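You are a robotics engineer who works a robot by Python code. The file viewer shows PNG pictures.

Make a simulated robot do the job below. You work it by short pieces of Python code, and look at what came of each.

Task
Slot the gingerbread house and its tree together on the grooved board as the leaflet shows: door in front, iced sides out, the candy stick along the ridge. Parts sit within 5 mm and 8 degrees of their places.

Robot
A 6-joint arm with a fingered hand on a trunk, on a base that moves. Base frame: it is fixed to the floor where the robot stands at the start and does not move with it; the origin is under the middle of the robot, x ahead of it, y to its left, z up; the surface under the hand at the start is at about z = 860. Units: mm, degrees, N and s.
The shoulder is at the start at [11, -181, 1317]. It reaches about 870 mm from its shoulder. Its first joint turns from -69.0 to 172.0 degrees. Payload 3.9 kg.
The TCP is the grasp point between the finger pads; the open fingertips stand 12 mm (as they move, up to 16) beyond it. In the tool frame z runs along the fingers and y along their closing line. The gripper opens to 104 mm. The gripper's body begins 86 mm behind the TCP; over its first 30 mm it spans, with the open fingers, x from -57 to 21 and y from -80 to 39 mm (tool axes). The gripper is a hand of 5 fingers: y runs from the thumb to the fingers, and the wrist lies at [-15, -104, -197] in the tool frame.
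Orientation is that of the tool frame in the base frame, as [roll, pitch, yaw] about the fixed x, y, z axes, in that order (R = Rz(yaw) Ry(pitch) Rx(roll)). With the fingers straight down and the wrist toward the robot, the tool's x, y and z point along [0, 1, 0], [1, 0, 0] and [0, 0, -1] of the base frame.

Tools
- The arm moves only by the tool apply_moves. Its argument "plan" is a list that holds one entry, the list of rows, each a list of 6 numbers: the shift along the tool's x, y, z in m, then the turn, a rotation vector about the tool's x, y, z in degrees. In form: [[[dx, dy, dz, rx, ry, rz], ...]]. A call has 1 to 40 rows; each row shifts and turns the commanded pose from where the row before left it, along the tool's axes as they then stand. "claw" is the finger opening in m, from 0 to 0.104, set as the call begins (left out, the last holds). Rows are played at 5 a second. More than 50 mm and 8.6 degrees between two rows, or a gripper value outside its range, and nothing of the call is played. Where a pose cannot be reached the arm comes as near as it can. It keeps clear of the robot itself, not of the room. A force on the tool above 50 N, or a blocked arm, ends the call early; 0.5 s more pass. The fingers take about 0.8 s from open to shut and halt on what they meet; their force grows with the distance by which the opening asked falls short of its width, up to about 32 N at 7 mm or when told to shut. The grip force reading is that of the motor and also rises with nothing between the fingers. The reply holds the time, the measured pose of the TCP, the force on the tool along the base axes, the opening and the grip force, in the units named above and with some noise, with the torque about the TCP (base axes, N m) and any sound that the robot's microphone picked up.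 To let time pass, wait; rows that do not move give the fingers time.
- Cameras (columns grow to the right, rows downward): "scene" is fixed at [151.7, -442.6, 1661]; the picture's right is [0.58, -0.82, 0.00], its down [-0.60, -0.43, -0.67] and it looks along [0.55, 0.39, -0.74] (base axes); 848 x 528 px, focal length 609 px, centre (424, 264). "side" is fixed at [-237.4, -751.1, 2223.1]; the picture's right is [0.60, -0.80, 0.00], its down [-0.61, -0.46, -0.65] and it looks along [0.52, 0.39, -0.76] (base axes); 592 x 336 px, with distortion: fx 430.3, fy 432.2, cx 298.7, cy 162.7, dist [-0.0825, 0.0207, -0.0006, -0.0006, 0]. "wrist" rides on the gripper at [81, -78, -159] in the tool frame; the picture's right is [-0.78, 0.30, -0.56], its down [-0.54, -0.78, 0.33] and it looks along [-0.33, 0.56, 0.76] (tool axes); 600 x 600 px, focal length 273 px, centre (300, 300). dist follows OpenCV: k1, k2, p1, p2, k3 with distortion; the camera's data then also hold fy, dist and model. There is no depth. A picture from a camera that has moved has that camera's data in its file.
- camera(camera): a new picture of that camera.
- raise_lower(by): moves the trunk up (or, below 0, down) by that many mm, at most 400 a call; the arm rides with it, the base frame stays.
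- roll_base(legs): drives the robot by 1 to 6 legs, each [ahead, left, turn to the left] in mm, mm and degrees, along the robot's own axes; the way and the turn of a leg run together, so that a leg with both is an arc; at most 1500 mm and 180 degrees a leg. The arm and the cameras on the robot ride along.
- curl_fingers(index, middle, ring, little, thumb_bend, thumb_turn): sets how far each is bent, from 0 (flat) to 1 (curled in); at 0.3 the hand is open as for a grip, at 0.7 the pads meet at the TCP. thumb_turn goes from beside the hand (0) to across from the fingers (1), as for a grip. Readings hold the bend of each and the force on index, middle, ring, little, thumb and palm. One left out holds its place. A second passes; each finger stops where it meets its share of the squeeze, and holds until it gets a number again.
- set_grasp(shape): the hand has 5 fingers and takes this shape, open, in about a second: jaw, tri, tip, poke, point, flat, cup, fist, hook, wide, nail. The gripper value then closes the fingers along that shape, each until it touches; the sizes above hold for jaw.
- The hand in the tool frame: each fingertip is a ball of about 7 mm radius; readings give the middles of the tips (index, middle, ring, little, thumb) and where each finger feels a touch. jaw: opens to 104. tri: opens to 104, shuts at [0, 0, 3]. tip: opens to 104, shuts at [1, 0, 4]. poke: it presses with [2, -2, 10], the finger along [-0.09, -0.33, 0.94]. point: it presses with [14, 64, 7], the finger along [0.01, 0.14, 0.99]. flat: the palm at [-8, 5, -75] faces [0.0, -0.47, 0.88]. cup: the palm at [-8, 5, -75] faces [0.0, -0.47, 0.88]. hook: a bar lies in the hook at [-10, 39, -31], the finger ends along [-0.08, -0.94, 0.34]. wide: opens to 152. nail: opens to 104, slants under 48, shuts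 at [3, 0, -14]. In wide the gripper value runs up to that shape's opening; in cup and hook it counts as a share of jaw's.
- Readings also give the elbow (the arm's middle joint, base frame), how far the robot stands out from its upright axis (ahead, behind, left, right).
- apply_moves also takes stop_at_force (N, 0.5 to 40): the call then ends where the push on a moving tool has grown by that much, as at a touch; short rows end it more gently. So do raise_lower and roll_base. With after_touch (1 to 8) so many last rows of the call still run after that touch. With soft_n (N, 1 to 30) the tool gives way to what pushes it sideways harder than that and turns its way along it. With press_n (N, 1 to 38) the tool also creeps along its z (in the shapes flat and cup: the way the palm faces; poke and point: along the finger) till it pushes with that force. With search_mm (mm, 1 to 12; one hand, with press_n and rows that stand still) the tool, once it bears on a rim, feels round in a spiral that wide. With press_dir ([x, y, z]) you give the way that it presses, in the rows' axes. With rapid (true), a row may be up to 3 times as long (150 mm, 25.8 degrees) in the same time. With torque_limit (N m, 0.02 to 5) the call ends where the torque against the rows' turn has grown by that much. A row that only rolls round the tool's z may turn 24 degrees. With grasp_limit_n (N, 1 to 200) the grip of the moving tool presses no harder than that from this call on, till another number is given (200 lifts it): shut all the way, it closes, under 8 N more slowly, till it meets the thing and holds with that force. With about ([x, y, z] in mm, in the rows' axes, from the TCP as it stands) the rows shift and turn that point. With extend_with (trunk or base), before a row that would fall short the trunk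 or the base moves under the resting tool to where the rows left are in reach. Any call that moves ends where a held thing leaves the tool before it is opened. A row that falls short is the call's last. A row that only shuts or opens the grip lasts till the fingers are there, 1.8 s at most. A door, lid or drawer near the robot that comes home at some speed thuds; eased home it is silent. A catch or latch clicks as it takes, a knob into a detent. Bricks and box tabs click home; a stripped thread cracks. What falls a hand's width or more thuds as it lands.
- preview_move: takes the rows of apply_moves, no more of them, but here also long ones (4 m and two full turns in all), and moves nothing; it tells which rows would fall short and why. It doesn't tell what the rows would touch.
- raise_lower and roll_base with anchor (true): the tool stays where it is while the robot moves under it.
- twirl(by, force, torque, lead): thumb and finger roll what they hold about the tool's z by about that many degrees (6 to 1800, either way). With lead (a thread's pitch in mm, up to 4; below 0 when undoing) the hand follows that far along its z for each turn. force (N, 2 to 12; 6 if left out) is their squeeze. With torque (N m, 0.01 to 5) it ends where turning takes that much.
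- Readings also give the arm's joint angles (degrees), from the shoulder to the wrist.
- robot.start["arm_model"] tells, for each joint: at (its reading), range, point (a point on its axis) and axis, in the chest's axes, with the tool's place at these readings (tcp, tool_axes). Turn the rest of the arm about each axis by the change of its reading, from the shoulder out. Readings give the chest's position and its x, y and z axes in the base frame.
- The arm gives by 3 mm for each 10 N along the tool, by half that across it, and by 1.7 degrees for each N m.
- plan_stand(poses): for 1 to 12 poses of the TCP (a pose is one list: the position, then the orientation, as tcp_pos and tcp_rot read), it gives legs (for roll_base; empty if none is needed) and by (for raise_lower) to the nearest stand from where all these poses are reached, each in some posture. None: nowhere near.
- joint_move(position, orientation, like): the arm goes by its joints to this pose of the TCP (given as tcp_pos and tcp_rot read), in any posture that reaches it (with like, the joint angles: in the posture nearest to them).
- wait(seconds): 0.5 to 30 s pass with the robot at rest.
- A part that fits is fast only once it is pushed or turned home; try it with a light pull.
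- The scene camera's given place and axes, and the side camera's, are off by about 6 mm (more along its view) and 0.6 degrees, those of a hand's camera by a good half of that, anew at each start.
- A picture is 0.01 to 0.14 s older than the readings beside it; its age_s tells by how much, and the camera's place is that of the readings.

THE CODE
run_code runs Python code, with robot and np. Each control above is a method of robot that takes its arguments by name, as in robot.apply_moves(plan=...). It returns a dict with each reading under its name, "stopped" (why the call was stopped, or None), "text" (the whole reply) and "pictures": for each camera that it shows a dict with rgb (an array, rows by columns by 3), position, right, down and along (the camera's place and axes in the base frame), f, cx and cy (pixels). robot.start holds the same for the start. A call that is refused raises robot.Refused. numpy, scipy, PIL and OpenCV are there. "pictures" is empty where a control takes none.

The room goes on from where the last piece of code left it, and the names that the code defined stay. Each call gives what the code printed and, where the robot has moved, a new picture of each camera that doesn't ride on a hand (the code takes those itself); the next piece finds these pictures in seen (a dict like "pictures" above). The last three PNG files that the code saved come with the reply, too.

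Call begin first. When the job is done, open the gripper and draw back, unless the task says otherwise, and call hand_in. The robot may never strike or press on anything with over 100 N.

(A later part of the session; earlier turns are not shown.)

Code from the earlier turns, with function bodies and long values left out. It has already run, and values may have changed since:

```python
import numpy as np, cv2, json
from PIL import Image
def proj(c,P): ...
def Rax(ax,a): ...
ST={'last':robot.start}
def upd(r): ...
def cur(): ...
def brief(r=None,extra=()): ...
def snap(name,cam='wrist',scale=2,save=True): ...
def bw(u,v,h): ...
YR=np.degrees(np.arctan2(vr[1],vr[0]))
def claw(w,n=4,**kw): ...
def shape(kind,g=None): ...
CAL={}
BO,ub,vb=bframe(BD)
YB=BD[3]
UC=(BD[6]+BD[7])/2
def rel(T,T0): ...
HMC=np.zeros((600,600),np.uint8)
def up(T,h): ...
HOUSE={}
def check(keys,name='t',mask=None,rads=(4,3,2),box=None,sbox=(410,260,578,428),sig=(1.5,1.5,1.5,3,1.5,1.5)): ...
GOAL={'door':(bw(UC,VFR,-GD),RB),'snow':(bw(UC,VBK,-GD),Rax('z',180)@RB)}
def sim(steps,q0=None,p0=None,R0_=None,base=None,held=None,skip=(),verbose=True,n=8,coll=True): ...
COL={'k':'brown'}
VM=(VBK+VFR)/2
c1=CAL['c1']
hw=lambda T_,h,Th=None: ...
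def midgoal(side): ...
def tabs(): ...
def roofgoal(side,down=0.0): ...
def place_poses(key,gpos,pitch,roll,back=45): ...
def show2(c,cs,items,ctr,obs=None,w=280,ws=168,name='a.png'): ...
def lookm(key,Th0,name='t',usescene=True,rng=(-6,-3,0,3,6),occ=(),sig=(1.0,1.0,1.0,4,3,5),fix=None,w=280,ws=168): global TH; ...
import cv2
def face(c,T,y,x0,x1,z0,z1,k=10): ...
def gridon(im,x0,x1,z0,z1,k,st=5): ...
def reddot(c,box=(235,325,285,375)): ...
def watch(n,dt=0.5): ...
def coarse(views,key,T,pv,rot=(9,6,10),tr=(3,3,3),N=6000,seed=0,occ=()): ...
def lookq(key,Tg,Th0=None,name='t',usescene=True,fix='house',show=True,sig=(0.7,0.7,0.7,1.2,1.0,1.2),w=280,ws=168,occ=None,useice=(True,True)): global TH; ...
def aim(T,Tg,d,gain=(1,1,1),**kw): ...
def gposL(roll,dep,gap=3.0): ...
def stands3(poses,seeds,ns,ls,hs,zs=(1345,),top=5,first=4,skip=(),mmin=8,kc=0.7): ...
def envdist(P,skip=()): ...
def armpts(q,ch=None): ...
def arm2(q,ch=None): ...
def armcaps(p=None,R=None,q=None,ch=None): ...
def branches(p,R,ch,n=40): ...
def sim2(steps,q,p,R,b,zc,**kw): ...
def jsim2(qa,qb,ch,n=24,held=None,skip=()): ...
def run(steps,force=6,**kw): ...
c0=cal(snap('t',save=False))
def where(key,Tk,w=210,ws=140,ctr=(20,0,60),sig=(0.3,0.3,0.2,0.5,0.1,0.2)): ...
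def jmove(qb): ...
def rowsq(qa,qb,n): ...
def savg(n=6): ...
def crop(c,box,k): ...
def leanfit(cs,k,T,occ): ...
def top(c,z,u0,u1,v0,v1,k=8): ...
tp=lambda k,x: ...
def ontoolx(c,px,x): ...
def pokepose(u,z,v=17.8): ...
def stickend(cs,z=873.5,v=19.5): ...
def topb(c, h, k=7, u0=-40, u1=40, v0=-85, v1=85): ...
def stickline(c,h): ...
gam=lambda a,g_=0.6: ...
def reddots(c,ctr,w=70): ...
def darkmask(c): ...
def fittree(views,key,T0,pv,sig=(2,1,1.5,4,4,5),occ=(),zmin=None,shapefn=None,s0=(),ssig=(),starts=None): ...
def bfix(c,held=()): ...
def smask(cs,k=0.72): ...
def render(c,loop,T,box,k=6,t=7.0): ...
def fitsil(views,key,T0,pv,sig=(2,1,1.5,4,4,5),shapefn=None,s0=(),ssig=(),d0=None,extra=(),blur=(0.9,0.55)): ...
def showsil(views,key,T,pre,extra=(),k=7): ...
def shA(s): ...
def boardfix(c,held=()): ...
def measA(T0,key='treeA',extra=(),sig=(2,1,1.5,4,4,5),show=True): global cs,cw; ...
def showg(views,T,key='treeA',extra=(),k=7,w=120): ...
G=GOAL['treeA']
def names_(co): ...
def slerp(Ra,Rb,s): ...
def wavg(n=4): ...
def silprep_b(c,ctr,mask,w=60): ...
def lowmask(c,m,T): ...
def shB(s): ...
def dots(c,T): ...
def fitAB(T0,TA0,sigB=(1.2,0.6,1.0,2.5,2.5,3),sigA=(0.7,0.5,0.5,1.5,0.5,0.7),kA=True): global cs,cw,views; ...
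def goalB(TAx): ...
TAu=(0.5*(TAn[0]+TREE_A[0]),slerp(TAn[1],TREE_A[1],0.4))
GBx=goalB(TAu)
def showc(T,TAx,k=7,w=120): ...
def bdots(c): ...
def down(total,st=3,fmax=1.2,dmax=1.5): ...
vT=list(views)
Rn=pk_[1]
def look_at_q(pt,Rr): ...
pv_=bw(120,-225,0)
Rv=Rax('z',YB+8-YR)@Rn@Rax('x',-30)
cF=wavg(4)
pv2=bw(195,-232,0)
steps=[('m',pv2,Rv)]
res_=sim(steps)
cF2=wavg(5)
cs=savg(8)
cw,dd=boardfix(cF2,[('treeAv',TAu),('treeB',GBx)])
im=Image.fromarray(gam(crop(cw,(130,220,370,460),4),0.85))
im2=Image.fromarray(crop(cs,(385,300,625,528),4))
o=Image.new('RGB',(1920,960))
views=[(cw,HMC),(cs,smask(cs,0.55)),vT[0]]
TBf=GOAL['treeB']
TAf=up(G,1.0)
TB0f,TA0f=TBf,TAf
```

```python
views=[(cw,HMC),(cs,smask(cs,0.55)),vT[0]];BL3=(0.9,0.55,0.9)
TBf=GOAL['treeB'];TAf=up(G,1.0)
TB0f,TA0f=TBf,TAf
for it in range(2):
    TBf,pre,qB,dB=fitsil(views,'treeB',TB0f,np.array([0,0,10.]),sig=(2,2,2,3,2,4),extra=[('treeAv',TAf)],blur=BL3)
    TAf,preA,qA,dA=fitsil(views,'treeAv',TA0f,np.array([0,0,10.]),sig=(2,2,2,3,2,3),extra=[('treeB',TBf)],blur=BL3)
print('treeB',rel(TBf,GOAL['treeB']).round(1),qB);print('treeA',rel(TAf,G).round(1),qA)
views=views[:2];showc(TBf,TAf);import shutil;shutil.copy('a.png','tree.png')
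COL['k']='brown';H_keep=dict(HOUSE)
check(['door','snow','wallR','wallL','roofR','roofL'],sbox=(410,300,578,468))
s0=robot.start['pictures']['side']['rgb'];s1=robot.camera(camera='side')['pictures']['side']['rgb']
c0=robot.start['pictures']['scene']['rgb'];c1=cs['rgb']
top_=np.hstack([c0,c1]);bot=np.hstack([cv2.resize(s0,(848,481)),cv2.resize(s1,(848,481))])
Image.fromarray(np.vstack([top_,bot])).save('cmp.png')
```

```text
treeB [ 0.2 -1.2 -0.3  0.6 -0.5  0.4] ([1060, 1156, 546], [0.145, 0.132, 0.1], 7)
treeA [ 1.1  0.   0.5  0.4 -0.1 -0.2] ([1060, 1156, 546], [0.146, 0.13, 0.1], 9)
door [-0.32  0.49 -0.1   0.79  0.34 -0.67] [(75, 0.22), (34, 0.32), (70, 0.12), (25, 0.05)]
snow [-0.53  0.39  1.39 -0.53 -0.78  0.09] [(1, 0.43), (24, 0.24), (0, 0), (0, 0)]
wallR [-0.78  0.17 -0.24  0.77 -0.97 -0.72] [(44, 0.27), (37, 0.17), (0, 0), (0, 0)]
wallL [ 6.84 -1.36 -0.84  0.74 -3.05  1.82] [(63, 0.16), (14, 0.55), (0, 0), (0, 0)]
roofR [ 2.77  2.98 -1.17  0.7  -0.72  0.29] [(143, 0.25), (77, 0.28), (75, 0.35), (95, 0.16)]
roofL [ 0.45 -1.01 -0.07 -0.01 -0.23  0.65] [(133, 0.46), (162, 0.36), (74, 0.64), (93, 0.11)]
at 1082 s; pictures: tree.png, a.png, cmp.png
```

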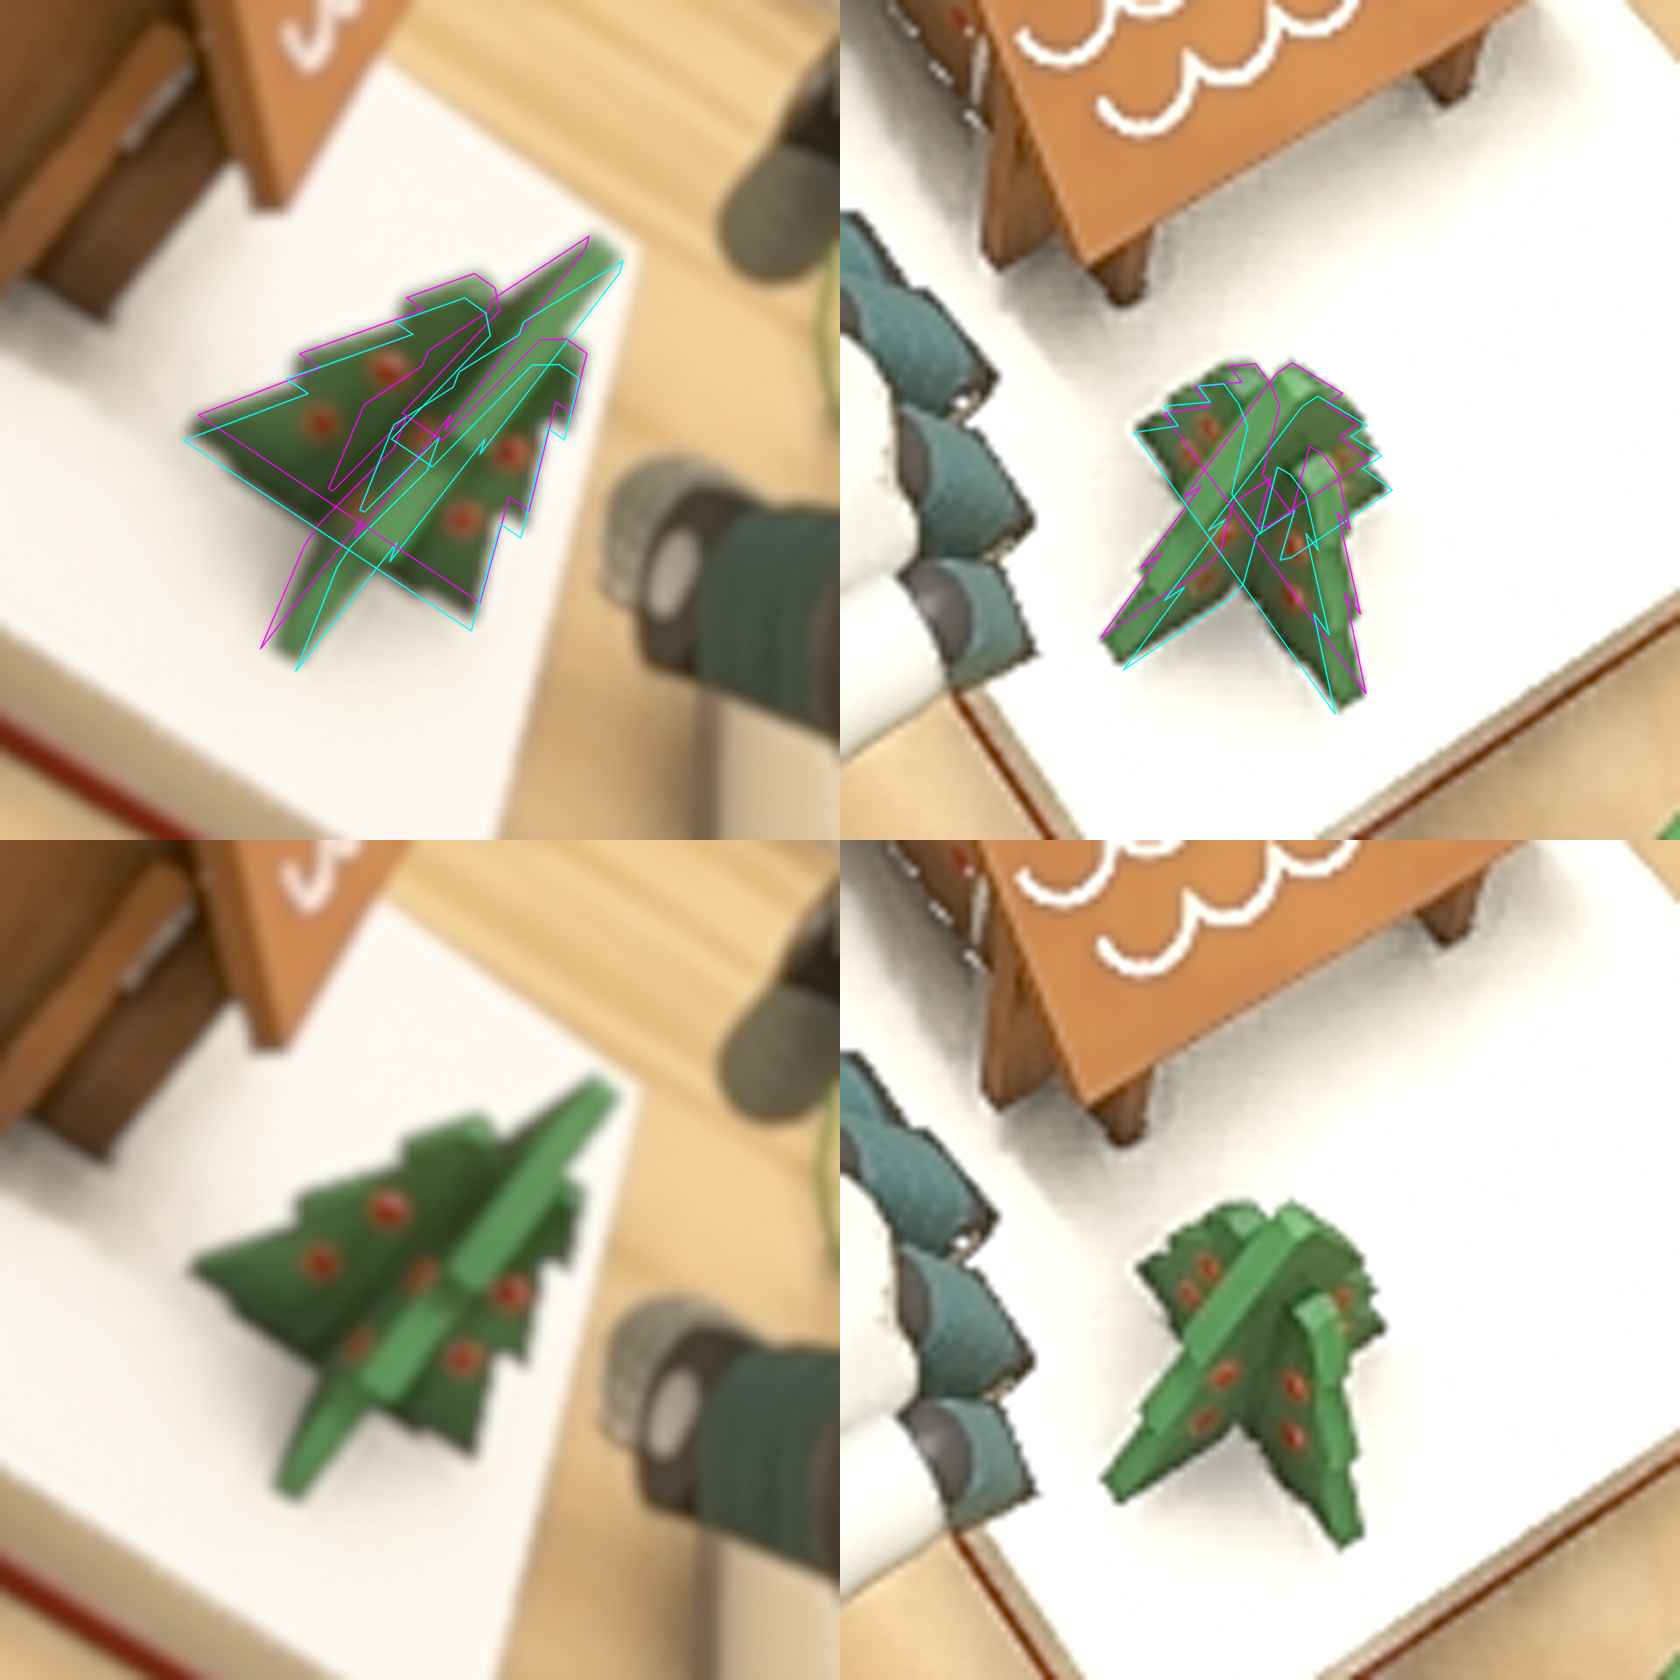

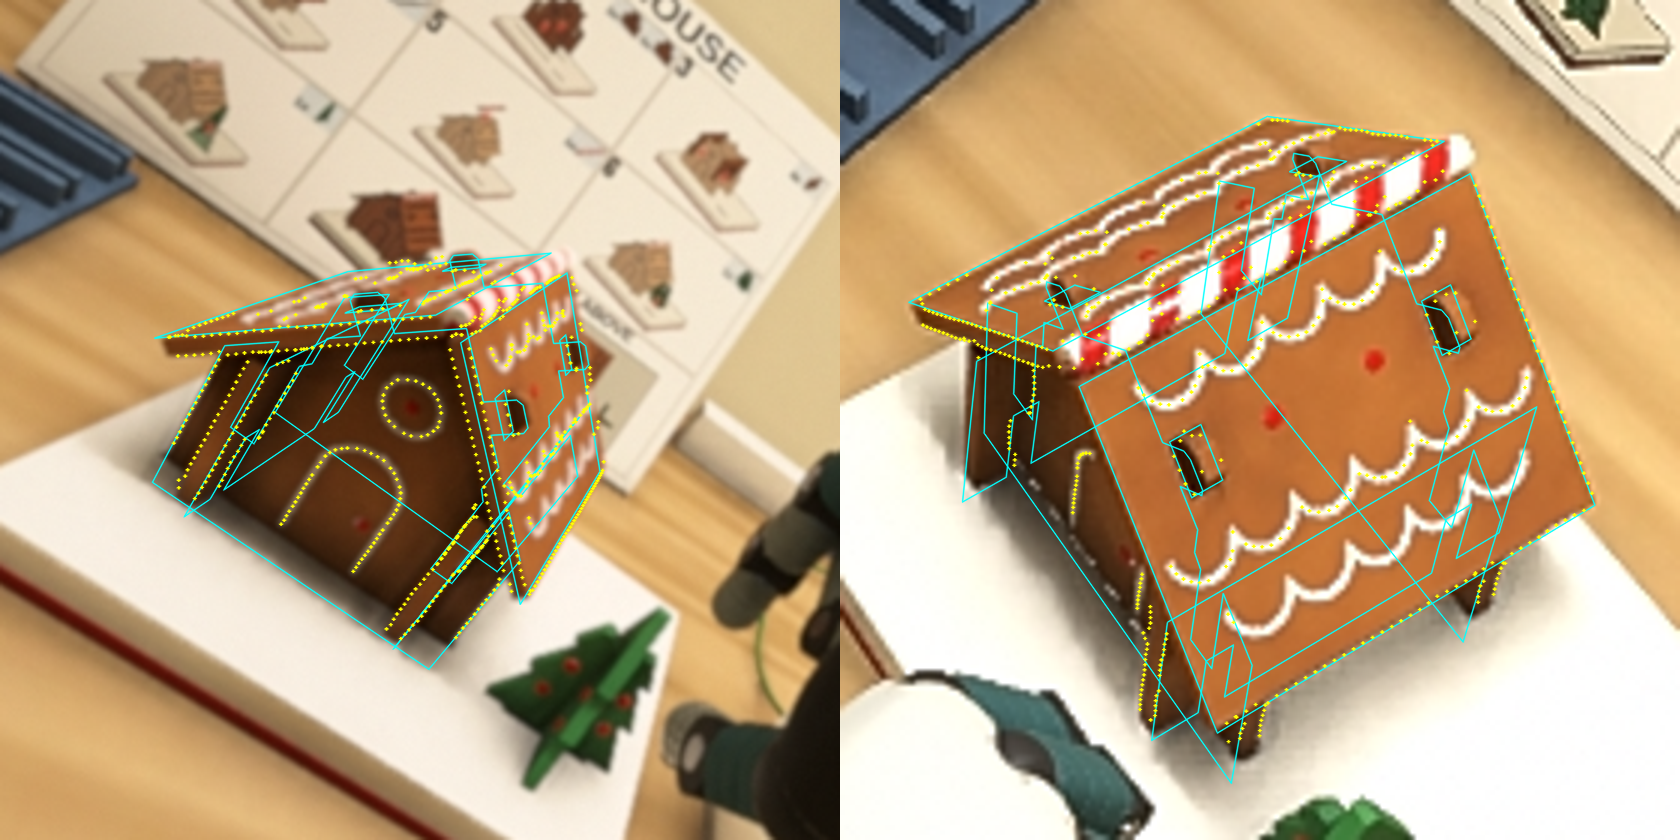

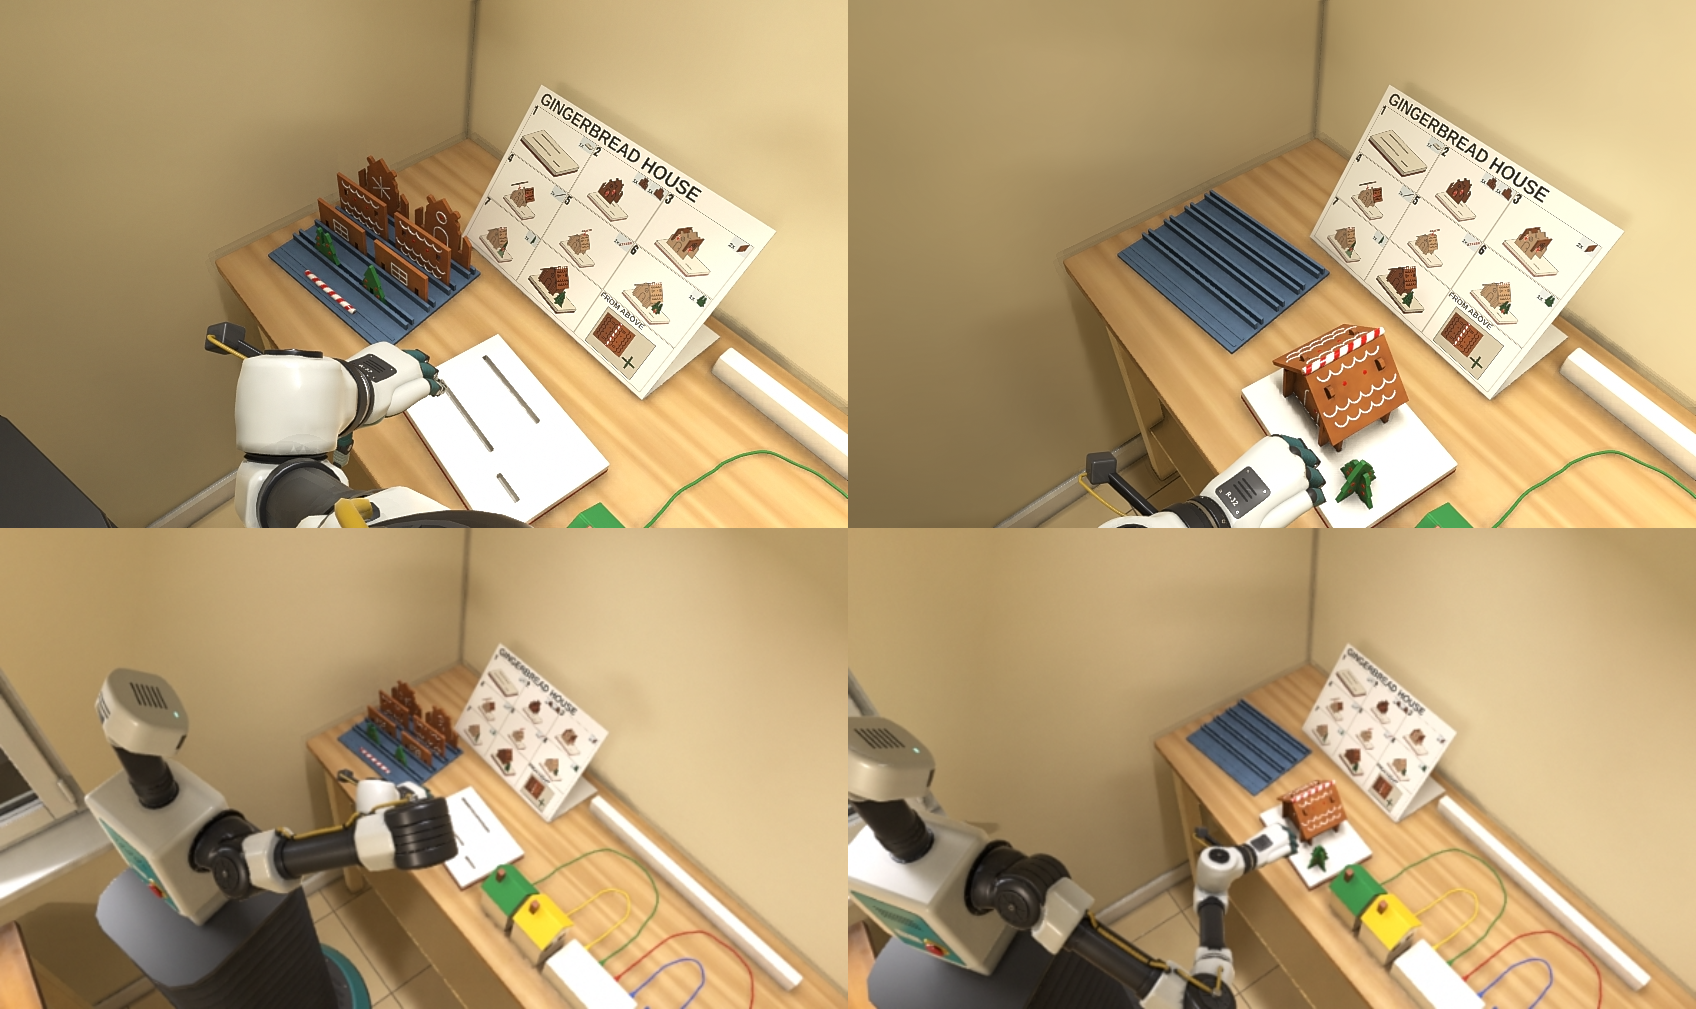

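```python
for k in H_keep: print(k,rel(H_keep[k][1],GOAL[k]).round(1))
HOUSE.update(H_keep)
def vis_outline(c,keys,box,k,poses=None,g=0.6):
    a=gam(crop(c,box,k),g);raw=a.copy()
    for key in keys:
        kind=HOUSE[key][0];Tq=(poses or GOAL)[key]
        for lp in shape(kind):
            for y,col in ((3.5,(255,0,255)),(-3.5,(0,255,255))):
                P=(proj(c,Tq[0]+np.c_[lp[:,0],0*lp[:,0]+y,lp[:,1]]@Tq[1].T)-[box[0]-.5,box[1]-.5])*k;cv2.polylines(a,[np.round(P*16).astype(np.int32)],True,col,1,cv2.LINE_AA,4)
    return np.vstack([a,raw])
cFa,_=boardfix(cF,[('treeAv',TAu),('treeB',GBx)])
uv=proj(cFa,bw(UC-50,VM-55,30))[0].astype(int);uv2=proj(cs,bw(UC-50,VM-50,30))[0].astype(int)
Image.fromarray(np.hstack([vis_outline(cFa,['wallL'],(uv[0]-42,uv[1]-42,uv[0]+42,uv[1]+42),10),vis_outline(cs,['wallL'],(uv2[0]-30,uv2[1]-30,uv2[0]+30,uv2[1]+30),14)])).save('a.png')
Image.fromarray(np.hstack([vis_outline(cw,['roofR'],(150,200,290,340),6,g=0.9),vis_outline(cs,['roofR'],(435,320,575,460),6,g=0.9)])).save('b.png')
```

```text
door [-1.  -0.3  0.8 -0.   0.1 -0.2]
snow [-0.7 -0.2  1.3 -0.4 -0.  -0.2]
wallR [-1.   0.5 -0.2  0.2 -0.  -0.1]
wallL [ 1.4 -0.9 -1.9 -0.3 -0.1 -1.2]
roofR [ 1.8  0.3  0.3  1.4 -0.7 -0. ]
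roofL [-0.2 -0.4 -0.6  0.6 -0.3  0.5]
at 1082 s; pictures: a.png, b.png
```

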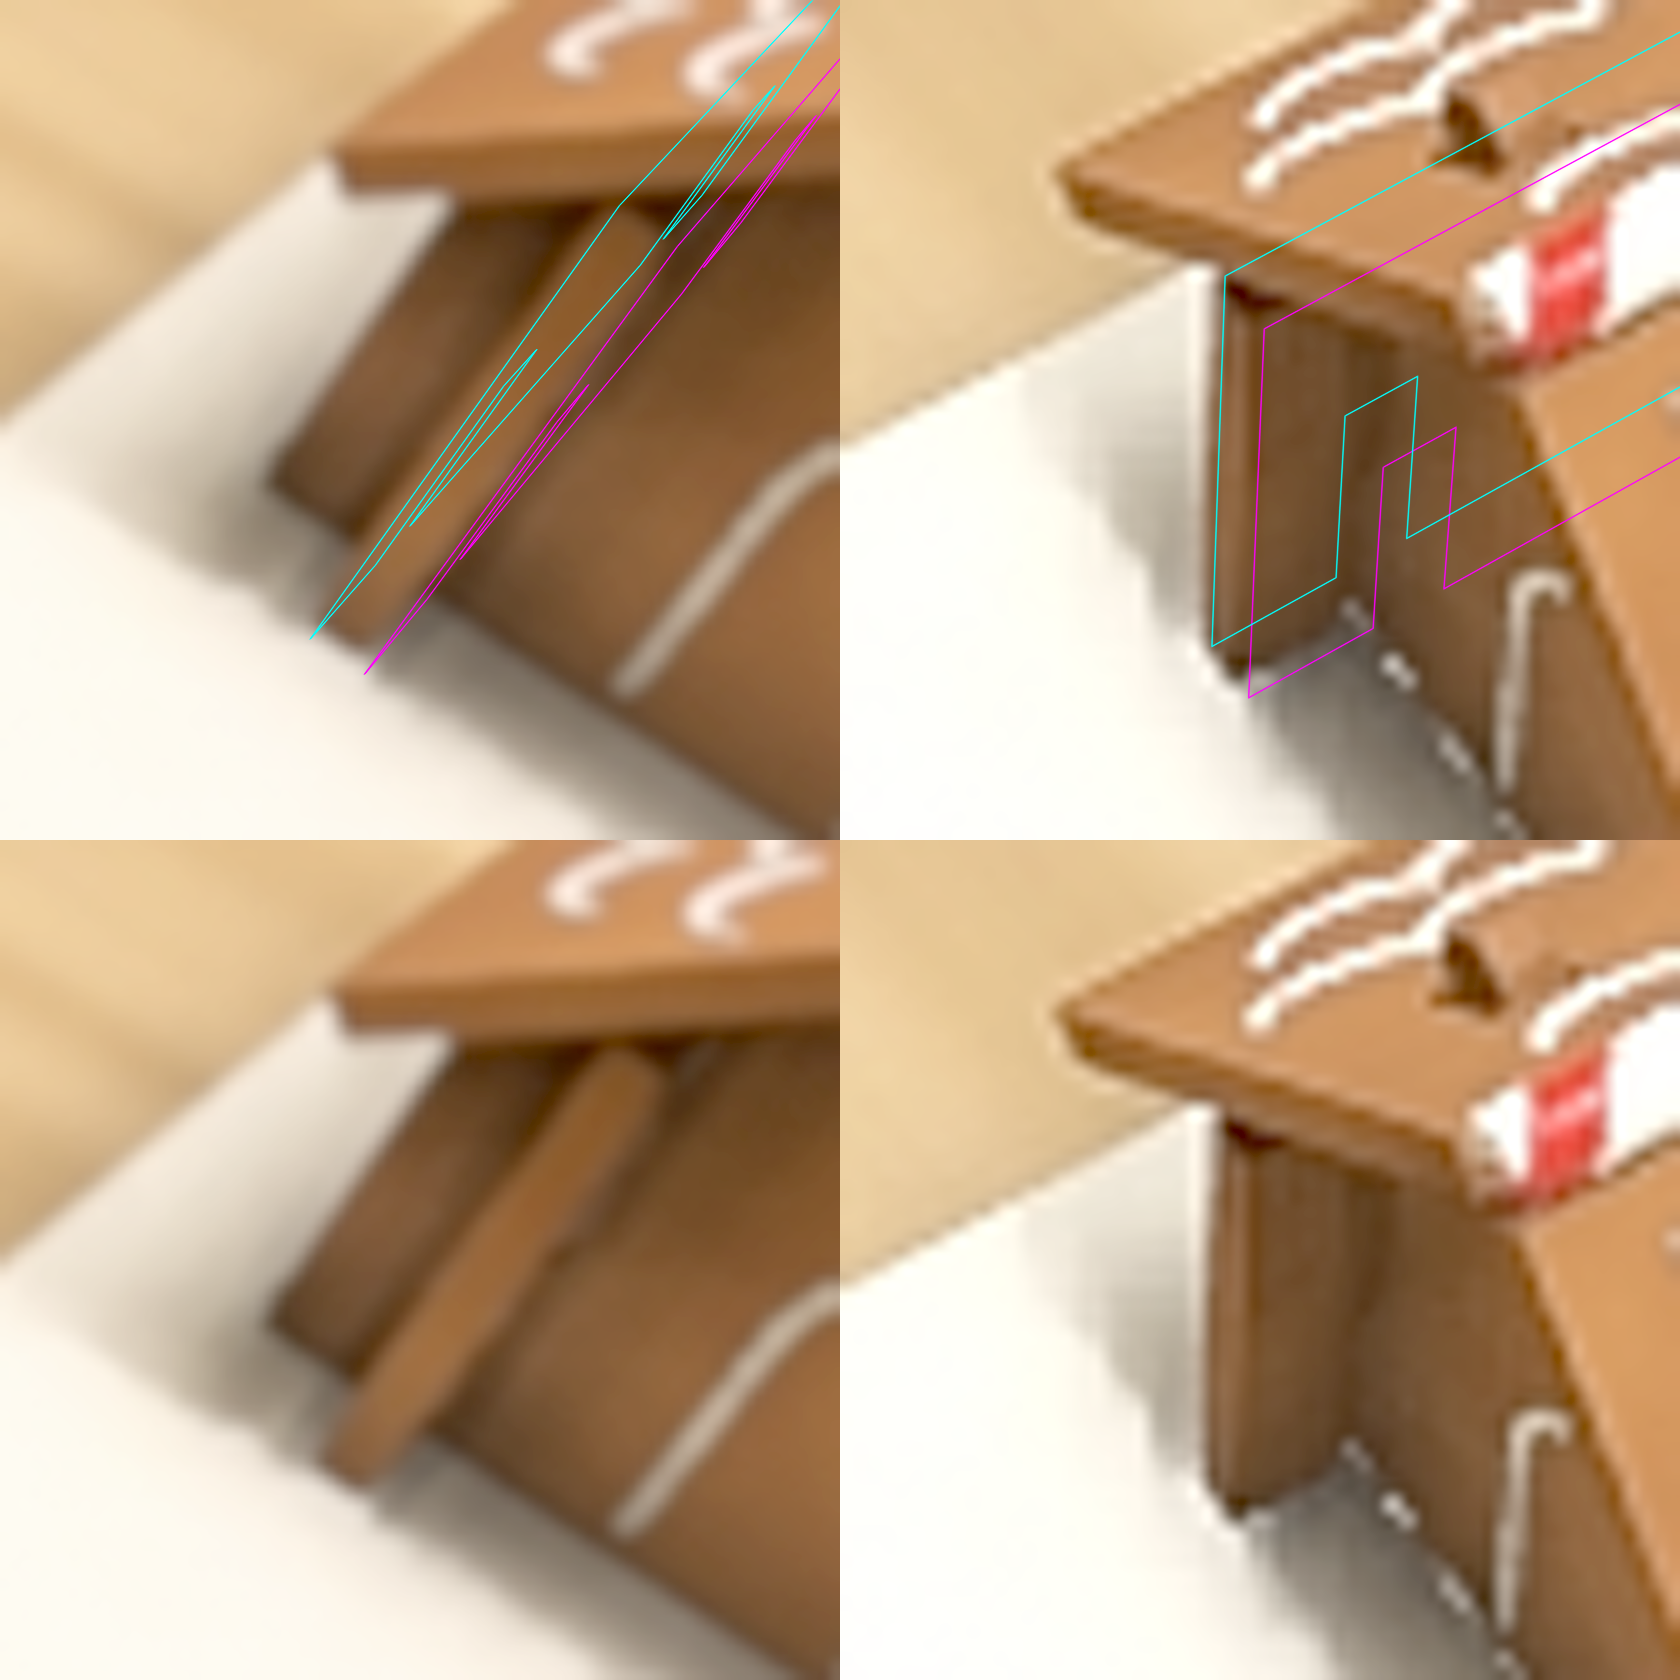

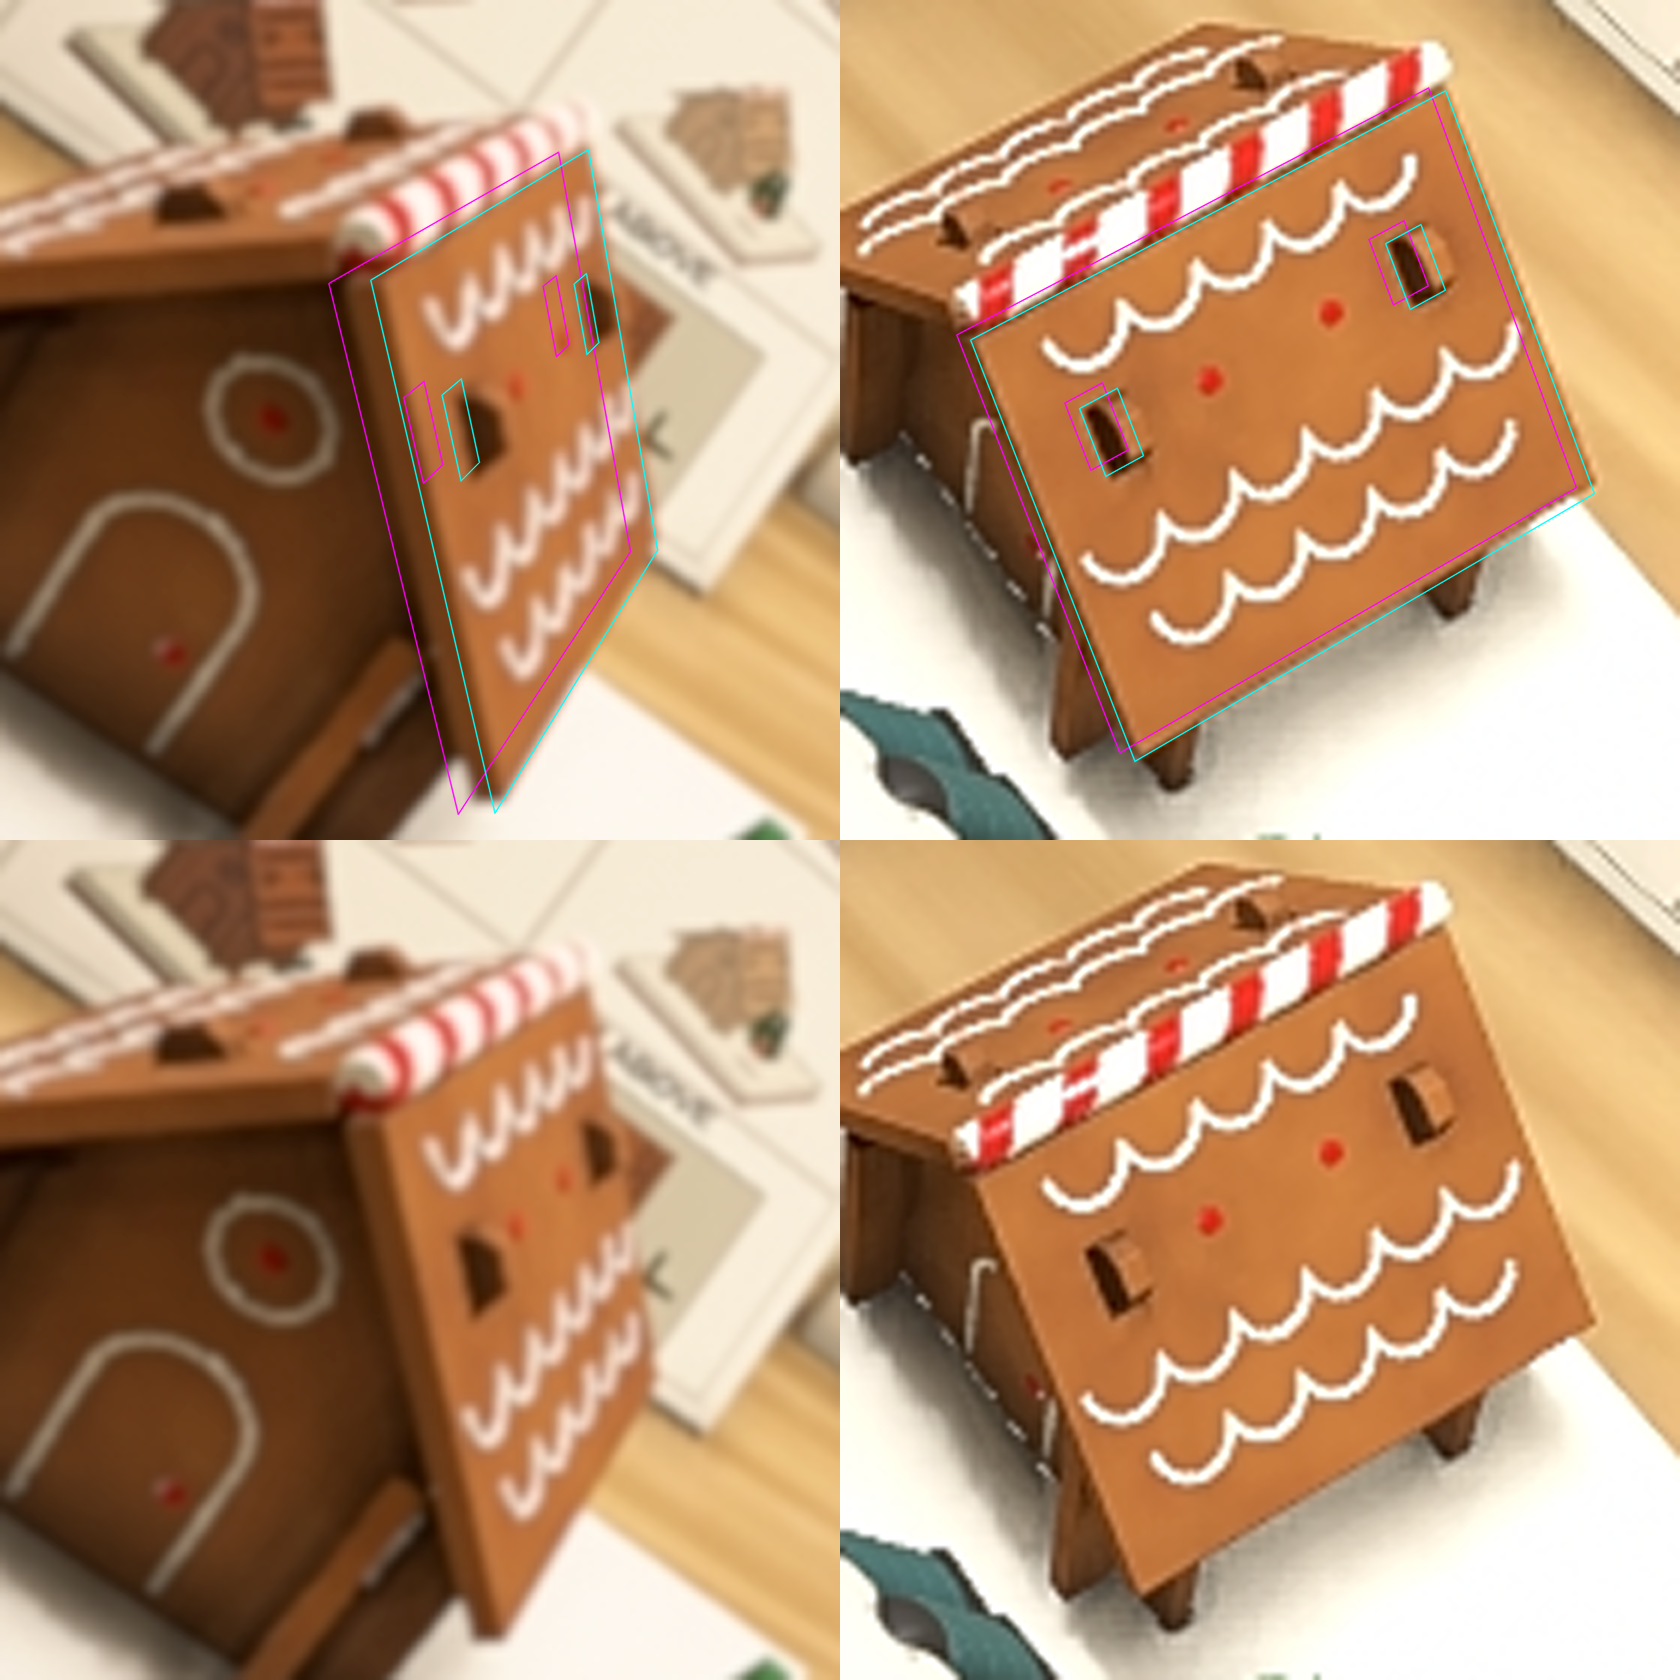

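```python
p,R=cur()
steps=[('m',np.array([420,-245,1090.]),Rv),('m',np.array([470,-110,1170.]),Rn@Rax('x',-20))]
res_=sim(steps);print(res_[:2]);assert res_[0]>5 and res_[1][0]>40
run(steps,force=5)
r=upd(robot.set_grasp(shape='jaw'));r=claw(104,4,grasp_limit_n=200);brief(r)
before=savg(6);r=upd(robot.wait(seconds=5));after=savg(6);print(r['text'])
bx_=(385,300,625,528)
print('change on the board',np.abs(crop(before,bx_,1).astype(int)-crop(after,bx_,1)).max(-1).mean())
Image.fromarray(crop(after,bx_,4)).save('final.png')
```

```text
m [ 420. -245. 1090.] q [-4, 38, 120, -12, -67, 55] margin 23 clear (88.1, 'decor', 5)
m [ 470. -110. 1170.] q [32, 6, 109, -17, -89, 18] margin 23 clear (111.2, 'roofRH', 2)
(np.float64(23.326669938927466), (88.1, 'decor', 5))
t 1086.6 pos [420.8, -246.4, 1090.5] rot [149.8, 0.0, 75.3] F [-0.7, 1.0, -0.4] M [0.0, -0.01, -0.03] w 20.8 g 0.0 ff [0.0, 0.0, 0.0, 0.0, 0.0, 0.0] stop None ('joint angles', [-4.6, 38.4, 0.0, 121.0, -13.0, -67.7, 55.6])
t 1094.4 pos [469.6, -106.7, 1170.8] rot [160.1, 0.0, 81.4] F [0.5, 1.3, 0.7] M [-0.03, 0.01, 0.02] w 20.8 g 0.0 ff [0.0, 0.1, 0.0, 0.1, 0.0, 0.0] stop None ('joint angles', [32.5, 5.1, 0.0, 110.1, -18.7, -89.7, 18.3])
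t 1096.3 pos [469.6, -106.6, 1170.8] rot [160.1, 0.0, 81.4] F [-0.8, -0.5, 0.1] M [0.01, -0.03, 0.0] w 94.9 g 0.1 ff [0.0, 0.0, 0.0, 0.0, 0.1, 0.1] stop None
clock: 1102.3
tcp_pos: [469.6, -106.6, 1170.8]
tcp_rot: [160.1, 0.0, 81.4]
contact_force: [-0.3, 0.2, 0.5]
mean force: [-0.01, -0.07, -0.07]
moment: [-0.02, -0.02, -0.01]
gripper_width: 94.9
grip_force: 0.1
shape: jaw
bend: [0.31, 0.3, 0.3, 0.31, 0.35, 0.97]
finger forces: [0.0, 0.1, 0.1, 0.0, 0.0, 0.1]
fingertips: [[5.9, 58.3, 4.0], [-10.9, 58.9, 3.5], [-27.9, 59.9, 1.0], [-44.3, 56.6, -19.1], [-0.2, -60.0, 0.6]]
joint angles: [32.5, 5.1, 0.0, 110.1, -18.7, -89.7, 18.3]
elbow: [107.8, -110.7, 1081.7]
trunk travel left (down, up): [-447.0, 10.0]
robot x, y, heading: [-164.7, 16.8, 19.7]
stands out: [620.0, 308.0, 284.0, 399.0]
chest position: [-189.9, 4.6, 1343.6]
chest axes: [[0.942, 0.3357, -0.0017], [-0.3357, 0.942, 0.0023], [0.0024, -0.0016, 1.0]]
stops so far: 1
change on the board 0.6842105263157895
at 1103 s; pictures: scene, side, final.png
```

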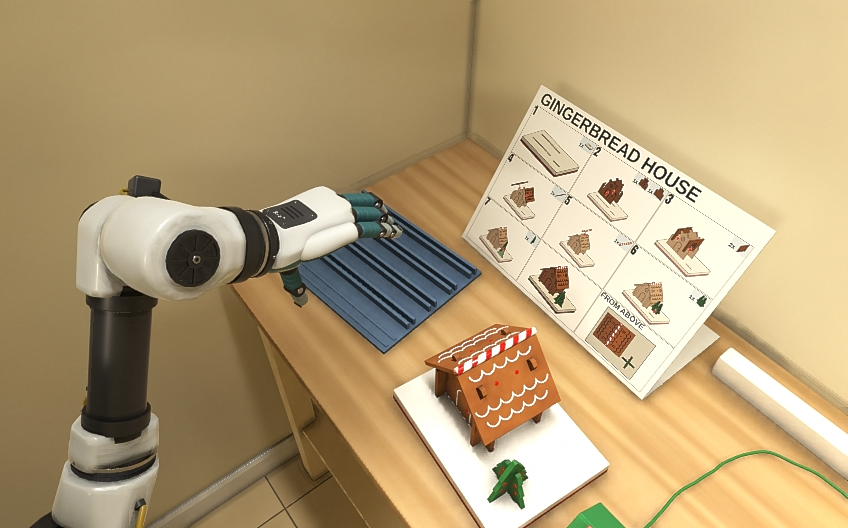

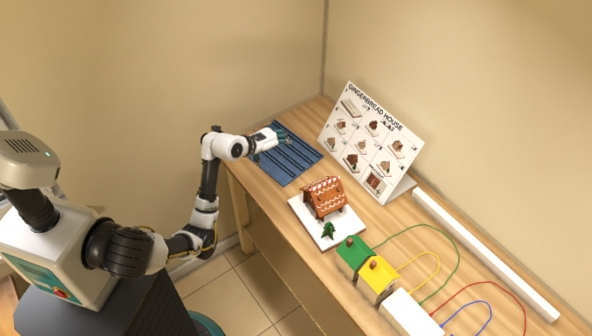

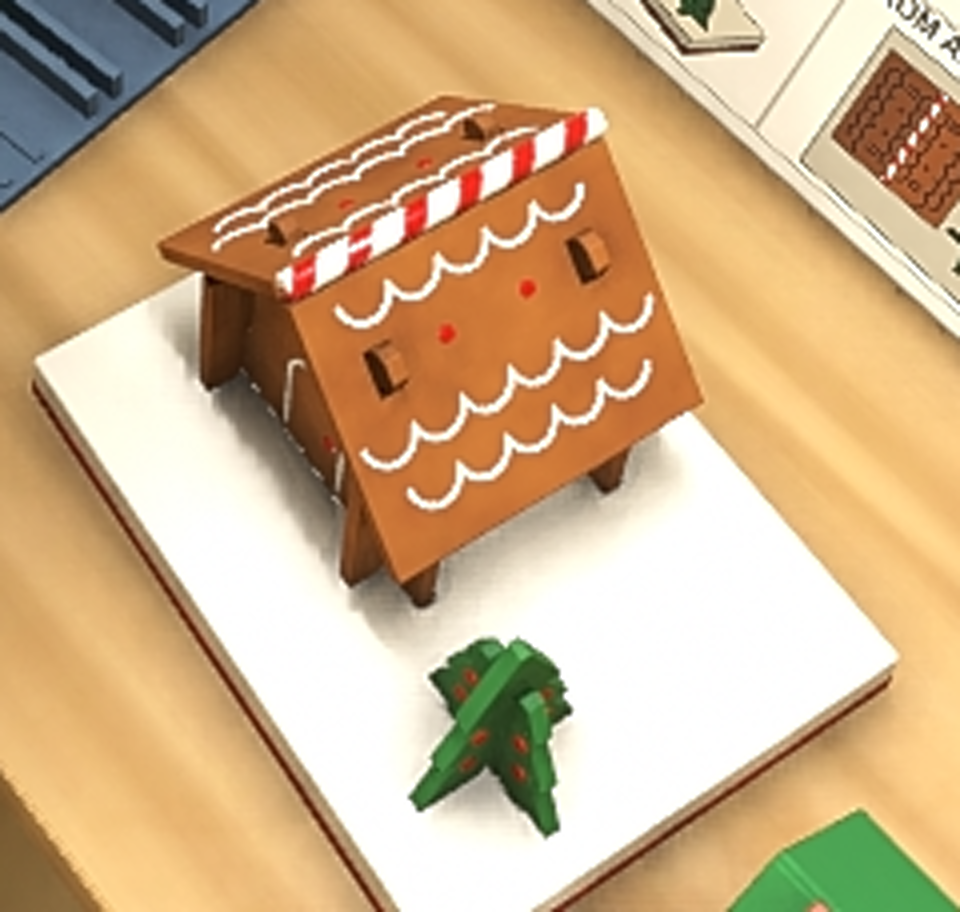

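```python
for k,(kind,Tq) in HOUSE.items():
    n_=-Tq[1][:,1];print(k,'iced face points (right, back, up):',np.round([n_@ub,n_@vb,n_[2]],2),'at u,v',np.round([(Tq[0]-BO)@ub-UC,(Tq[0]-BO)@vb-VM],1))
ims=[]
for n,c in CAL.items():
    if c['rgb'].shape[0]!=600: continue
    x=(np.array(c['position'])-BO);uvh=np.array([x@ub-UC,x@vb-VM,x[2]])
    print(n,uvh.round(),end='; ')
```

```text
door iced face points (right, back, up): [-0. -1.  0.] at u,v [ -1.  -40.3]
snow iced face points (right, back, up): [0.   1.   0.01] at u,v [ 0.7 40.2]
wallR iced face points (right, back, up): [ 1. -0. -0.] at u,v [43.5 -0.3]
wallL iced face points (right, back, up): [-1.    0.02  0.01] at u,v [-44.9  -0.7]
roofR iced face points (right, back, up): [ 0.72 -0.01  0.69] at u,v [71.5 -1.1]
roofL iced face points (right, back, up): [-0.71  0.01  0.7 ] at u,v [-72.7   0.7]
w1 [ -51. -215.  394.]; w2 [  12. -137.  370.]; w3 [  6. -74. 351.]; w4 [-37. -70. 254.]; b0 [-20. -52. 266.]; b1 [  -6. -107.  280.]; b2 [  48. -113.  300.]; b3 [102. -81. 283.]; b4 [ 80. -90. 284.]; b5 [-28. -39. 310.]; b6 [-74. -13. 282.]; b7 [-69. -95. 228.]; b8 [  16. -178.  221.]; r0 [-250. -108.  351.]; r1 [-220.  -57.  325.]; r2 [-280.   41.  352.]; r3 [-373.  -22.  351.]; r4 [-339. -126.  324.]; r5 [-254.  -96.  342.]; r6 [-154.  -52.  343.]; r7 [-136.  -29.  343.]; p2 [-348.   11.  261.]; t [  45. -310.  243.]; p0 [-350.   11.  304.]; c1 [ 193. -136.  277.]; c2 [-158.  127.  279.]; st1 [-370. -196.  207.]; st2 [-373. -199.  162.]; b9 [ 83. -47. 345.];
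at 1103 s; pictures: none, as the robot has not moved
```

Request:
hand_in()

```text
Handed in.
```

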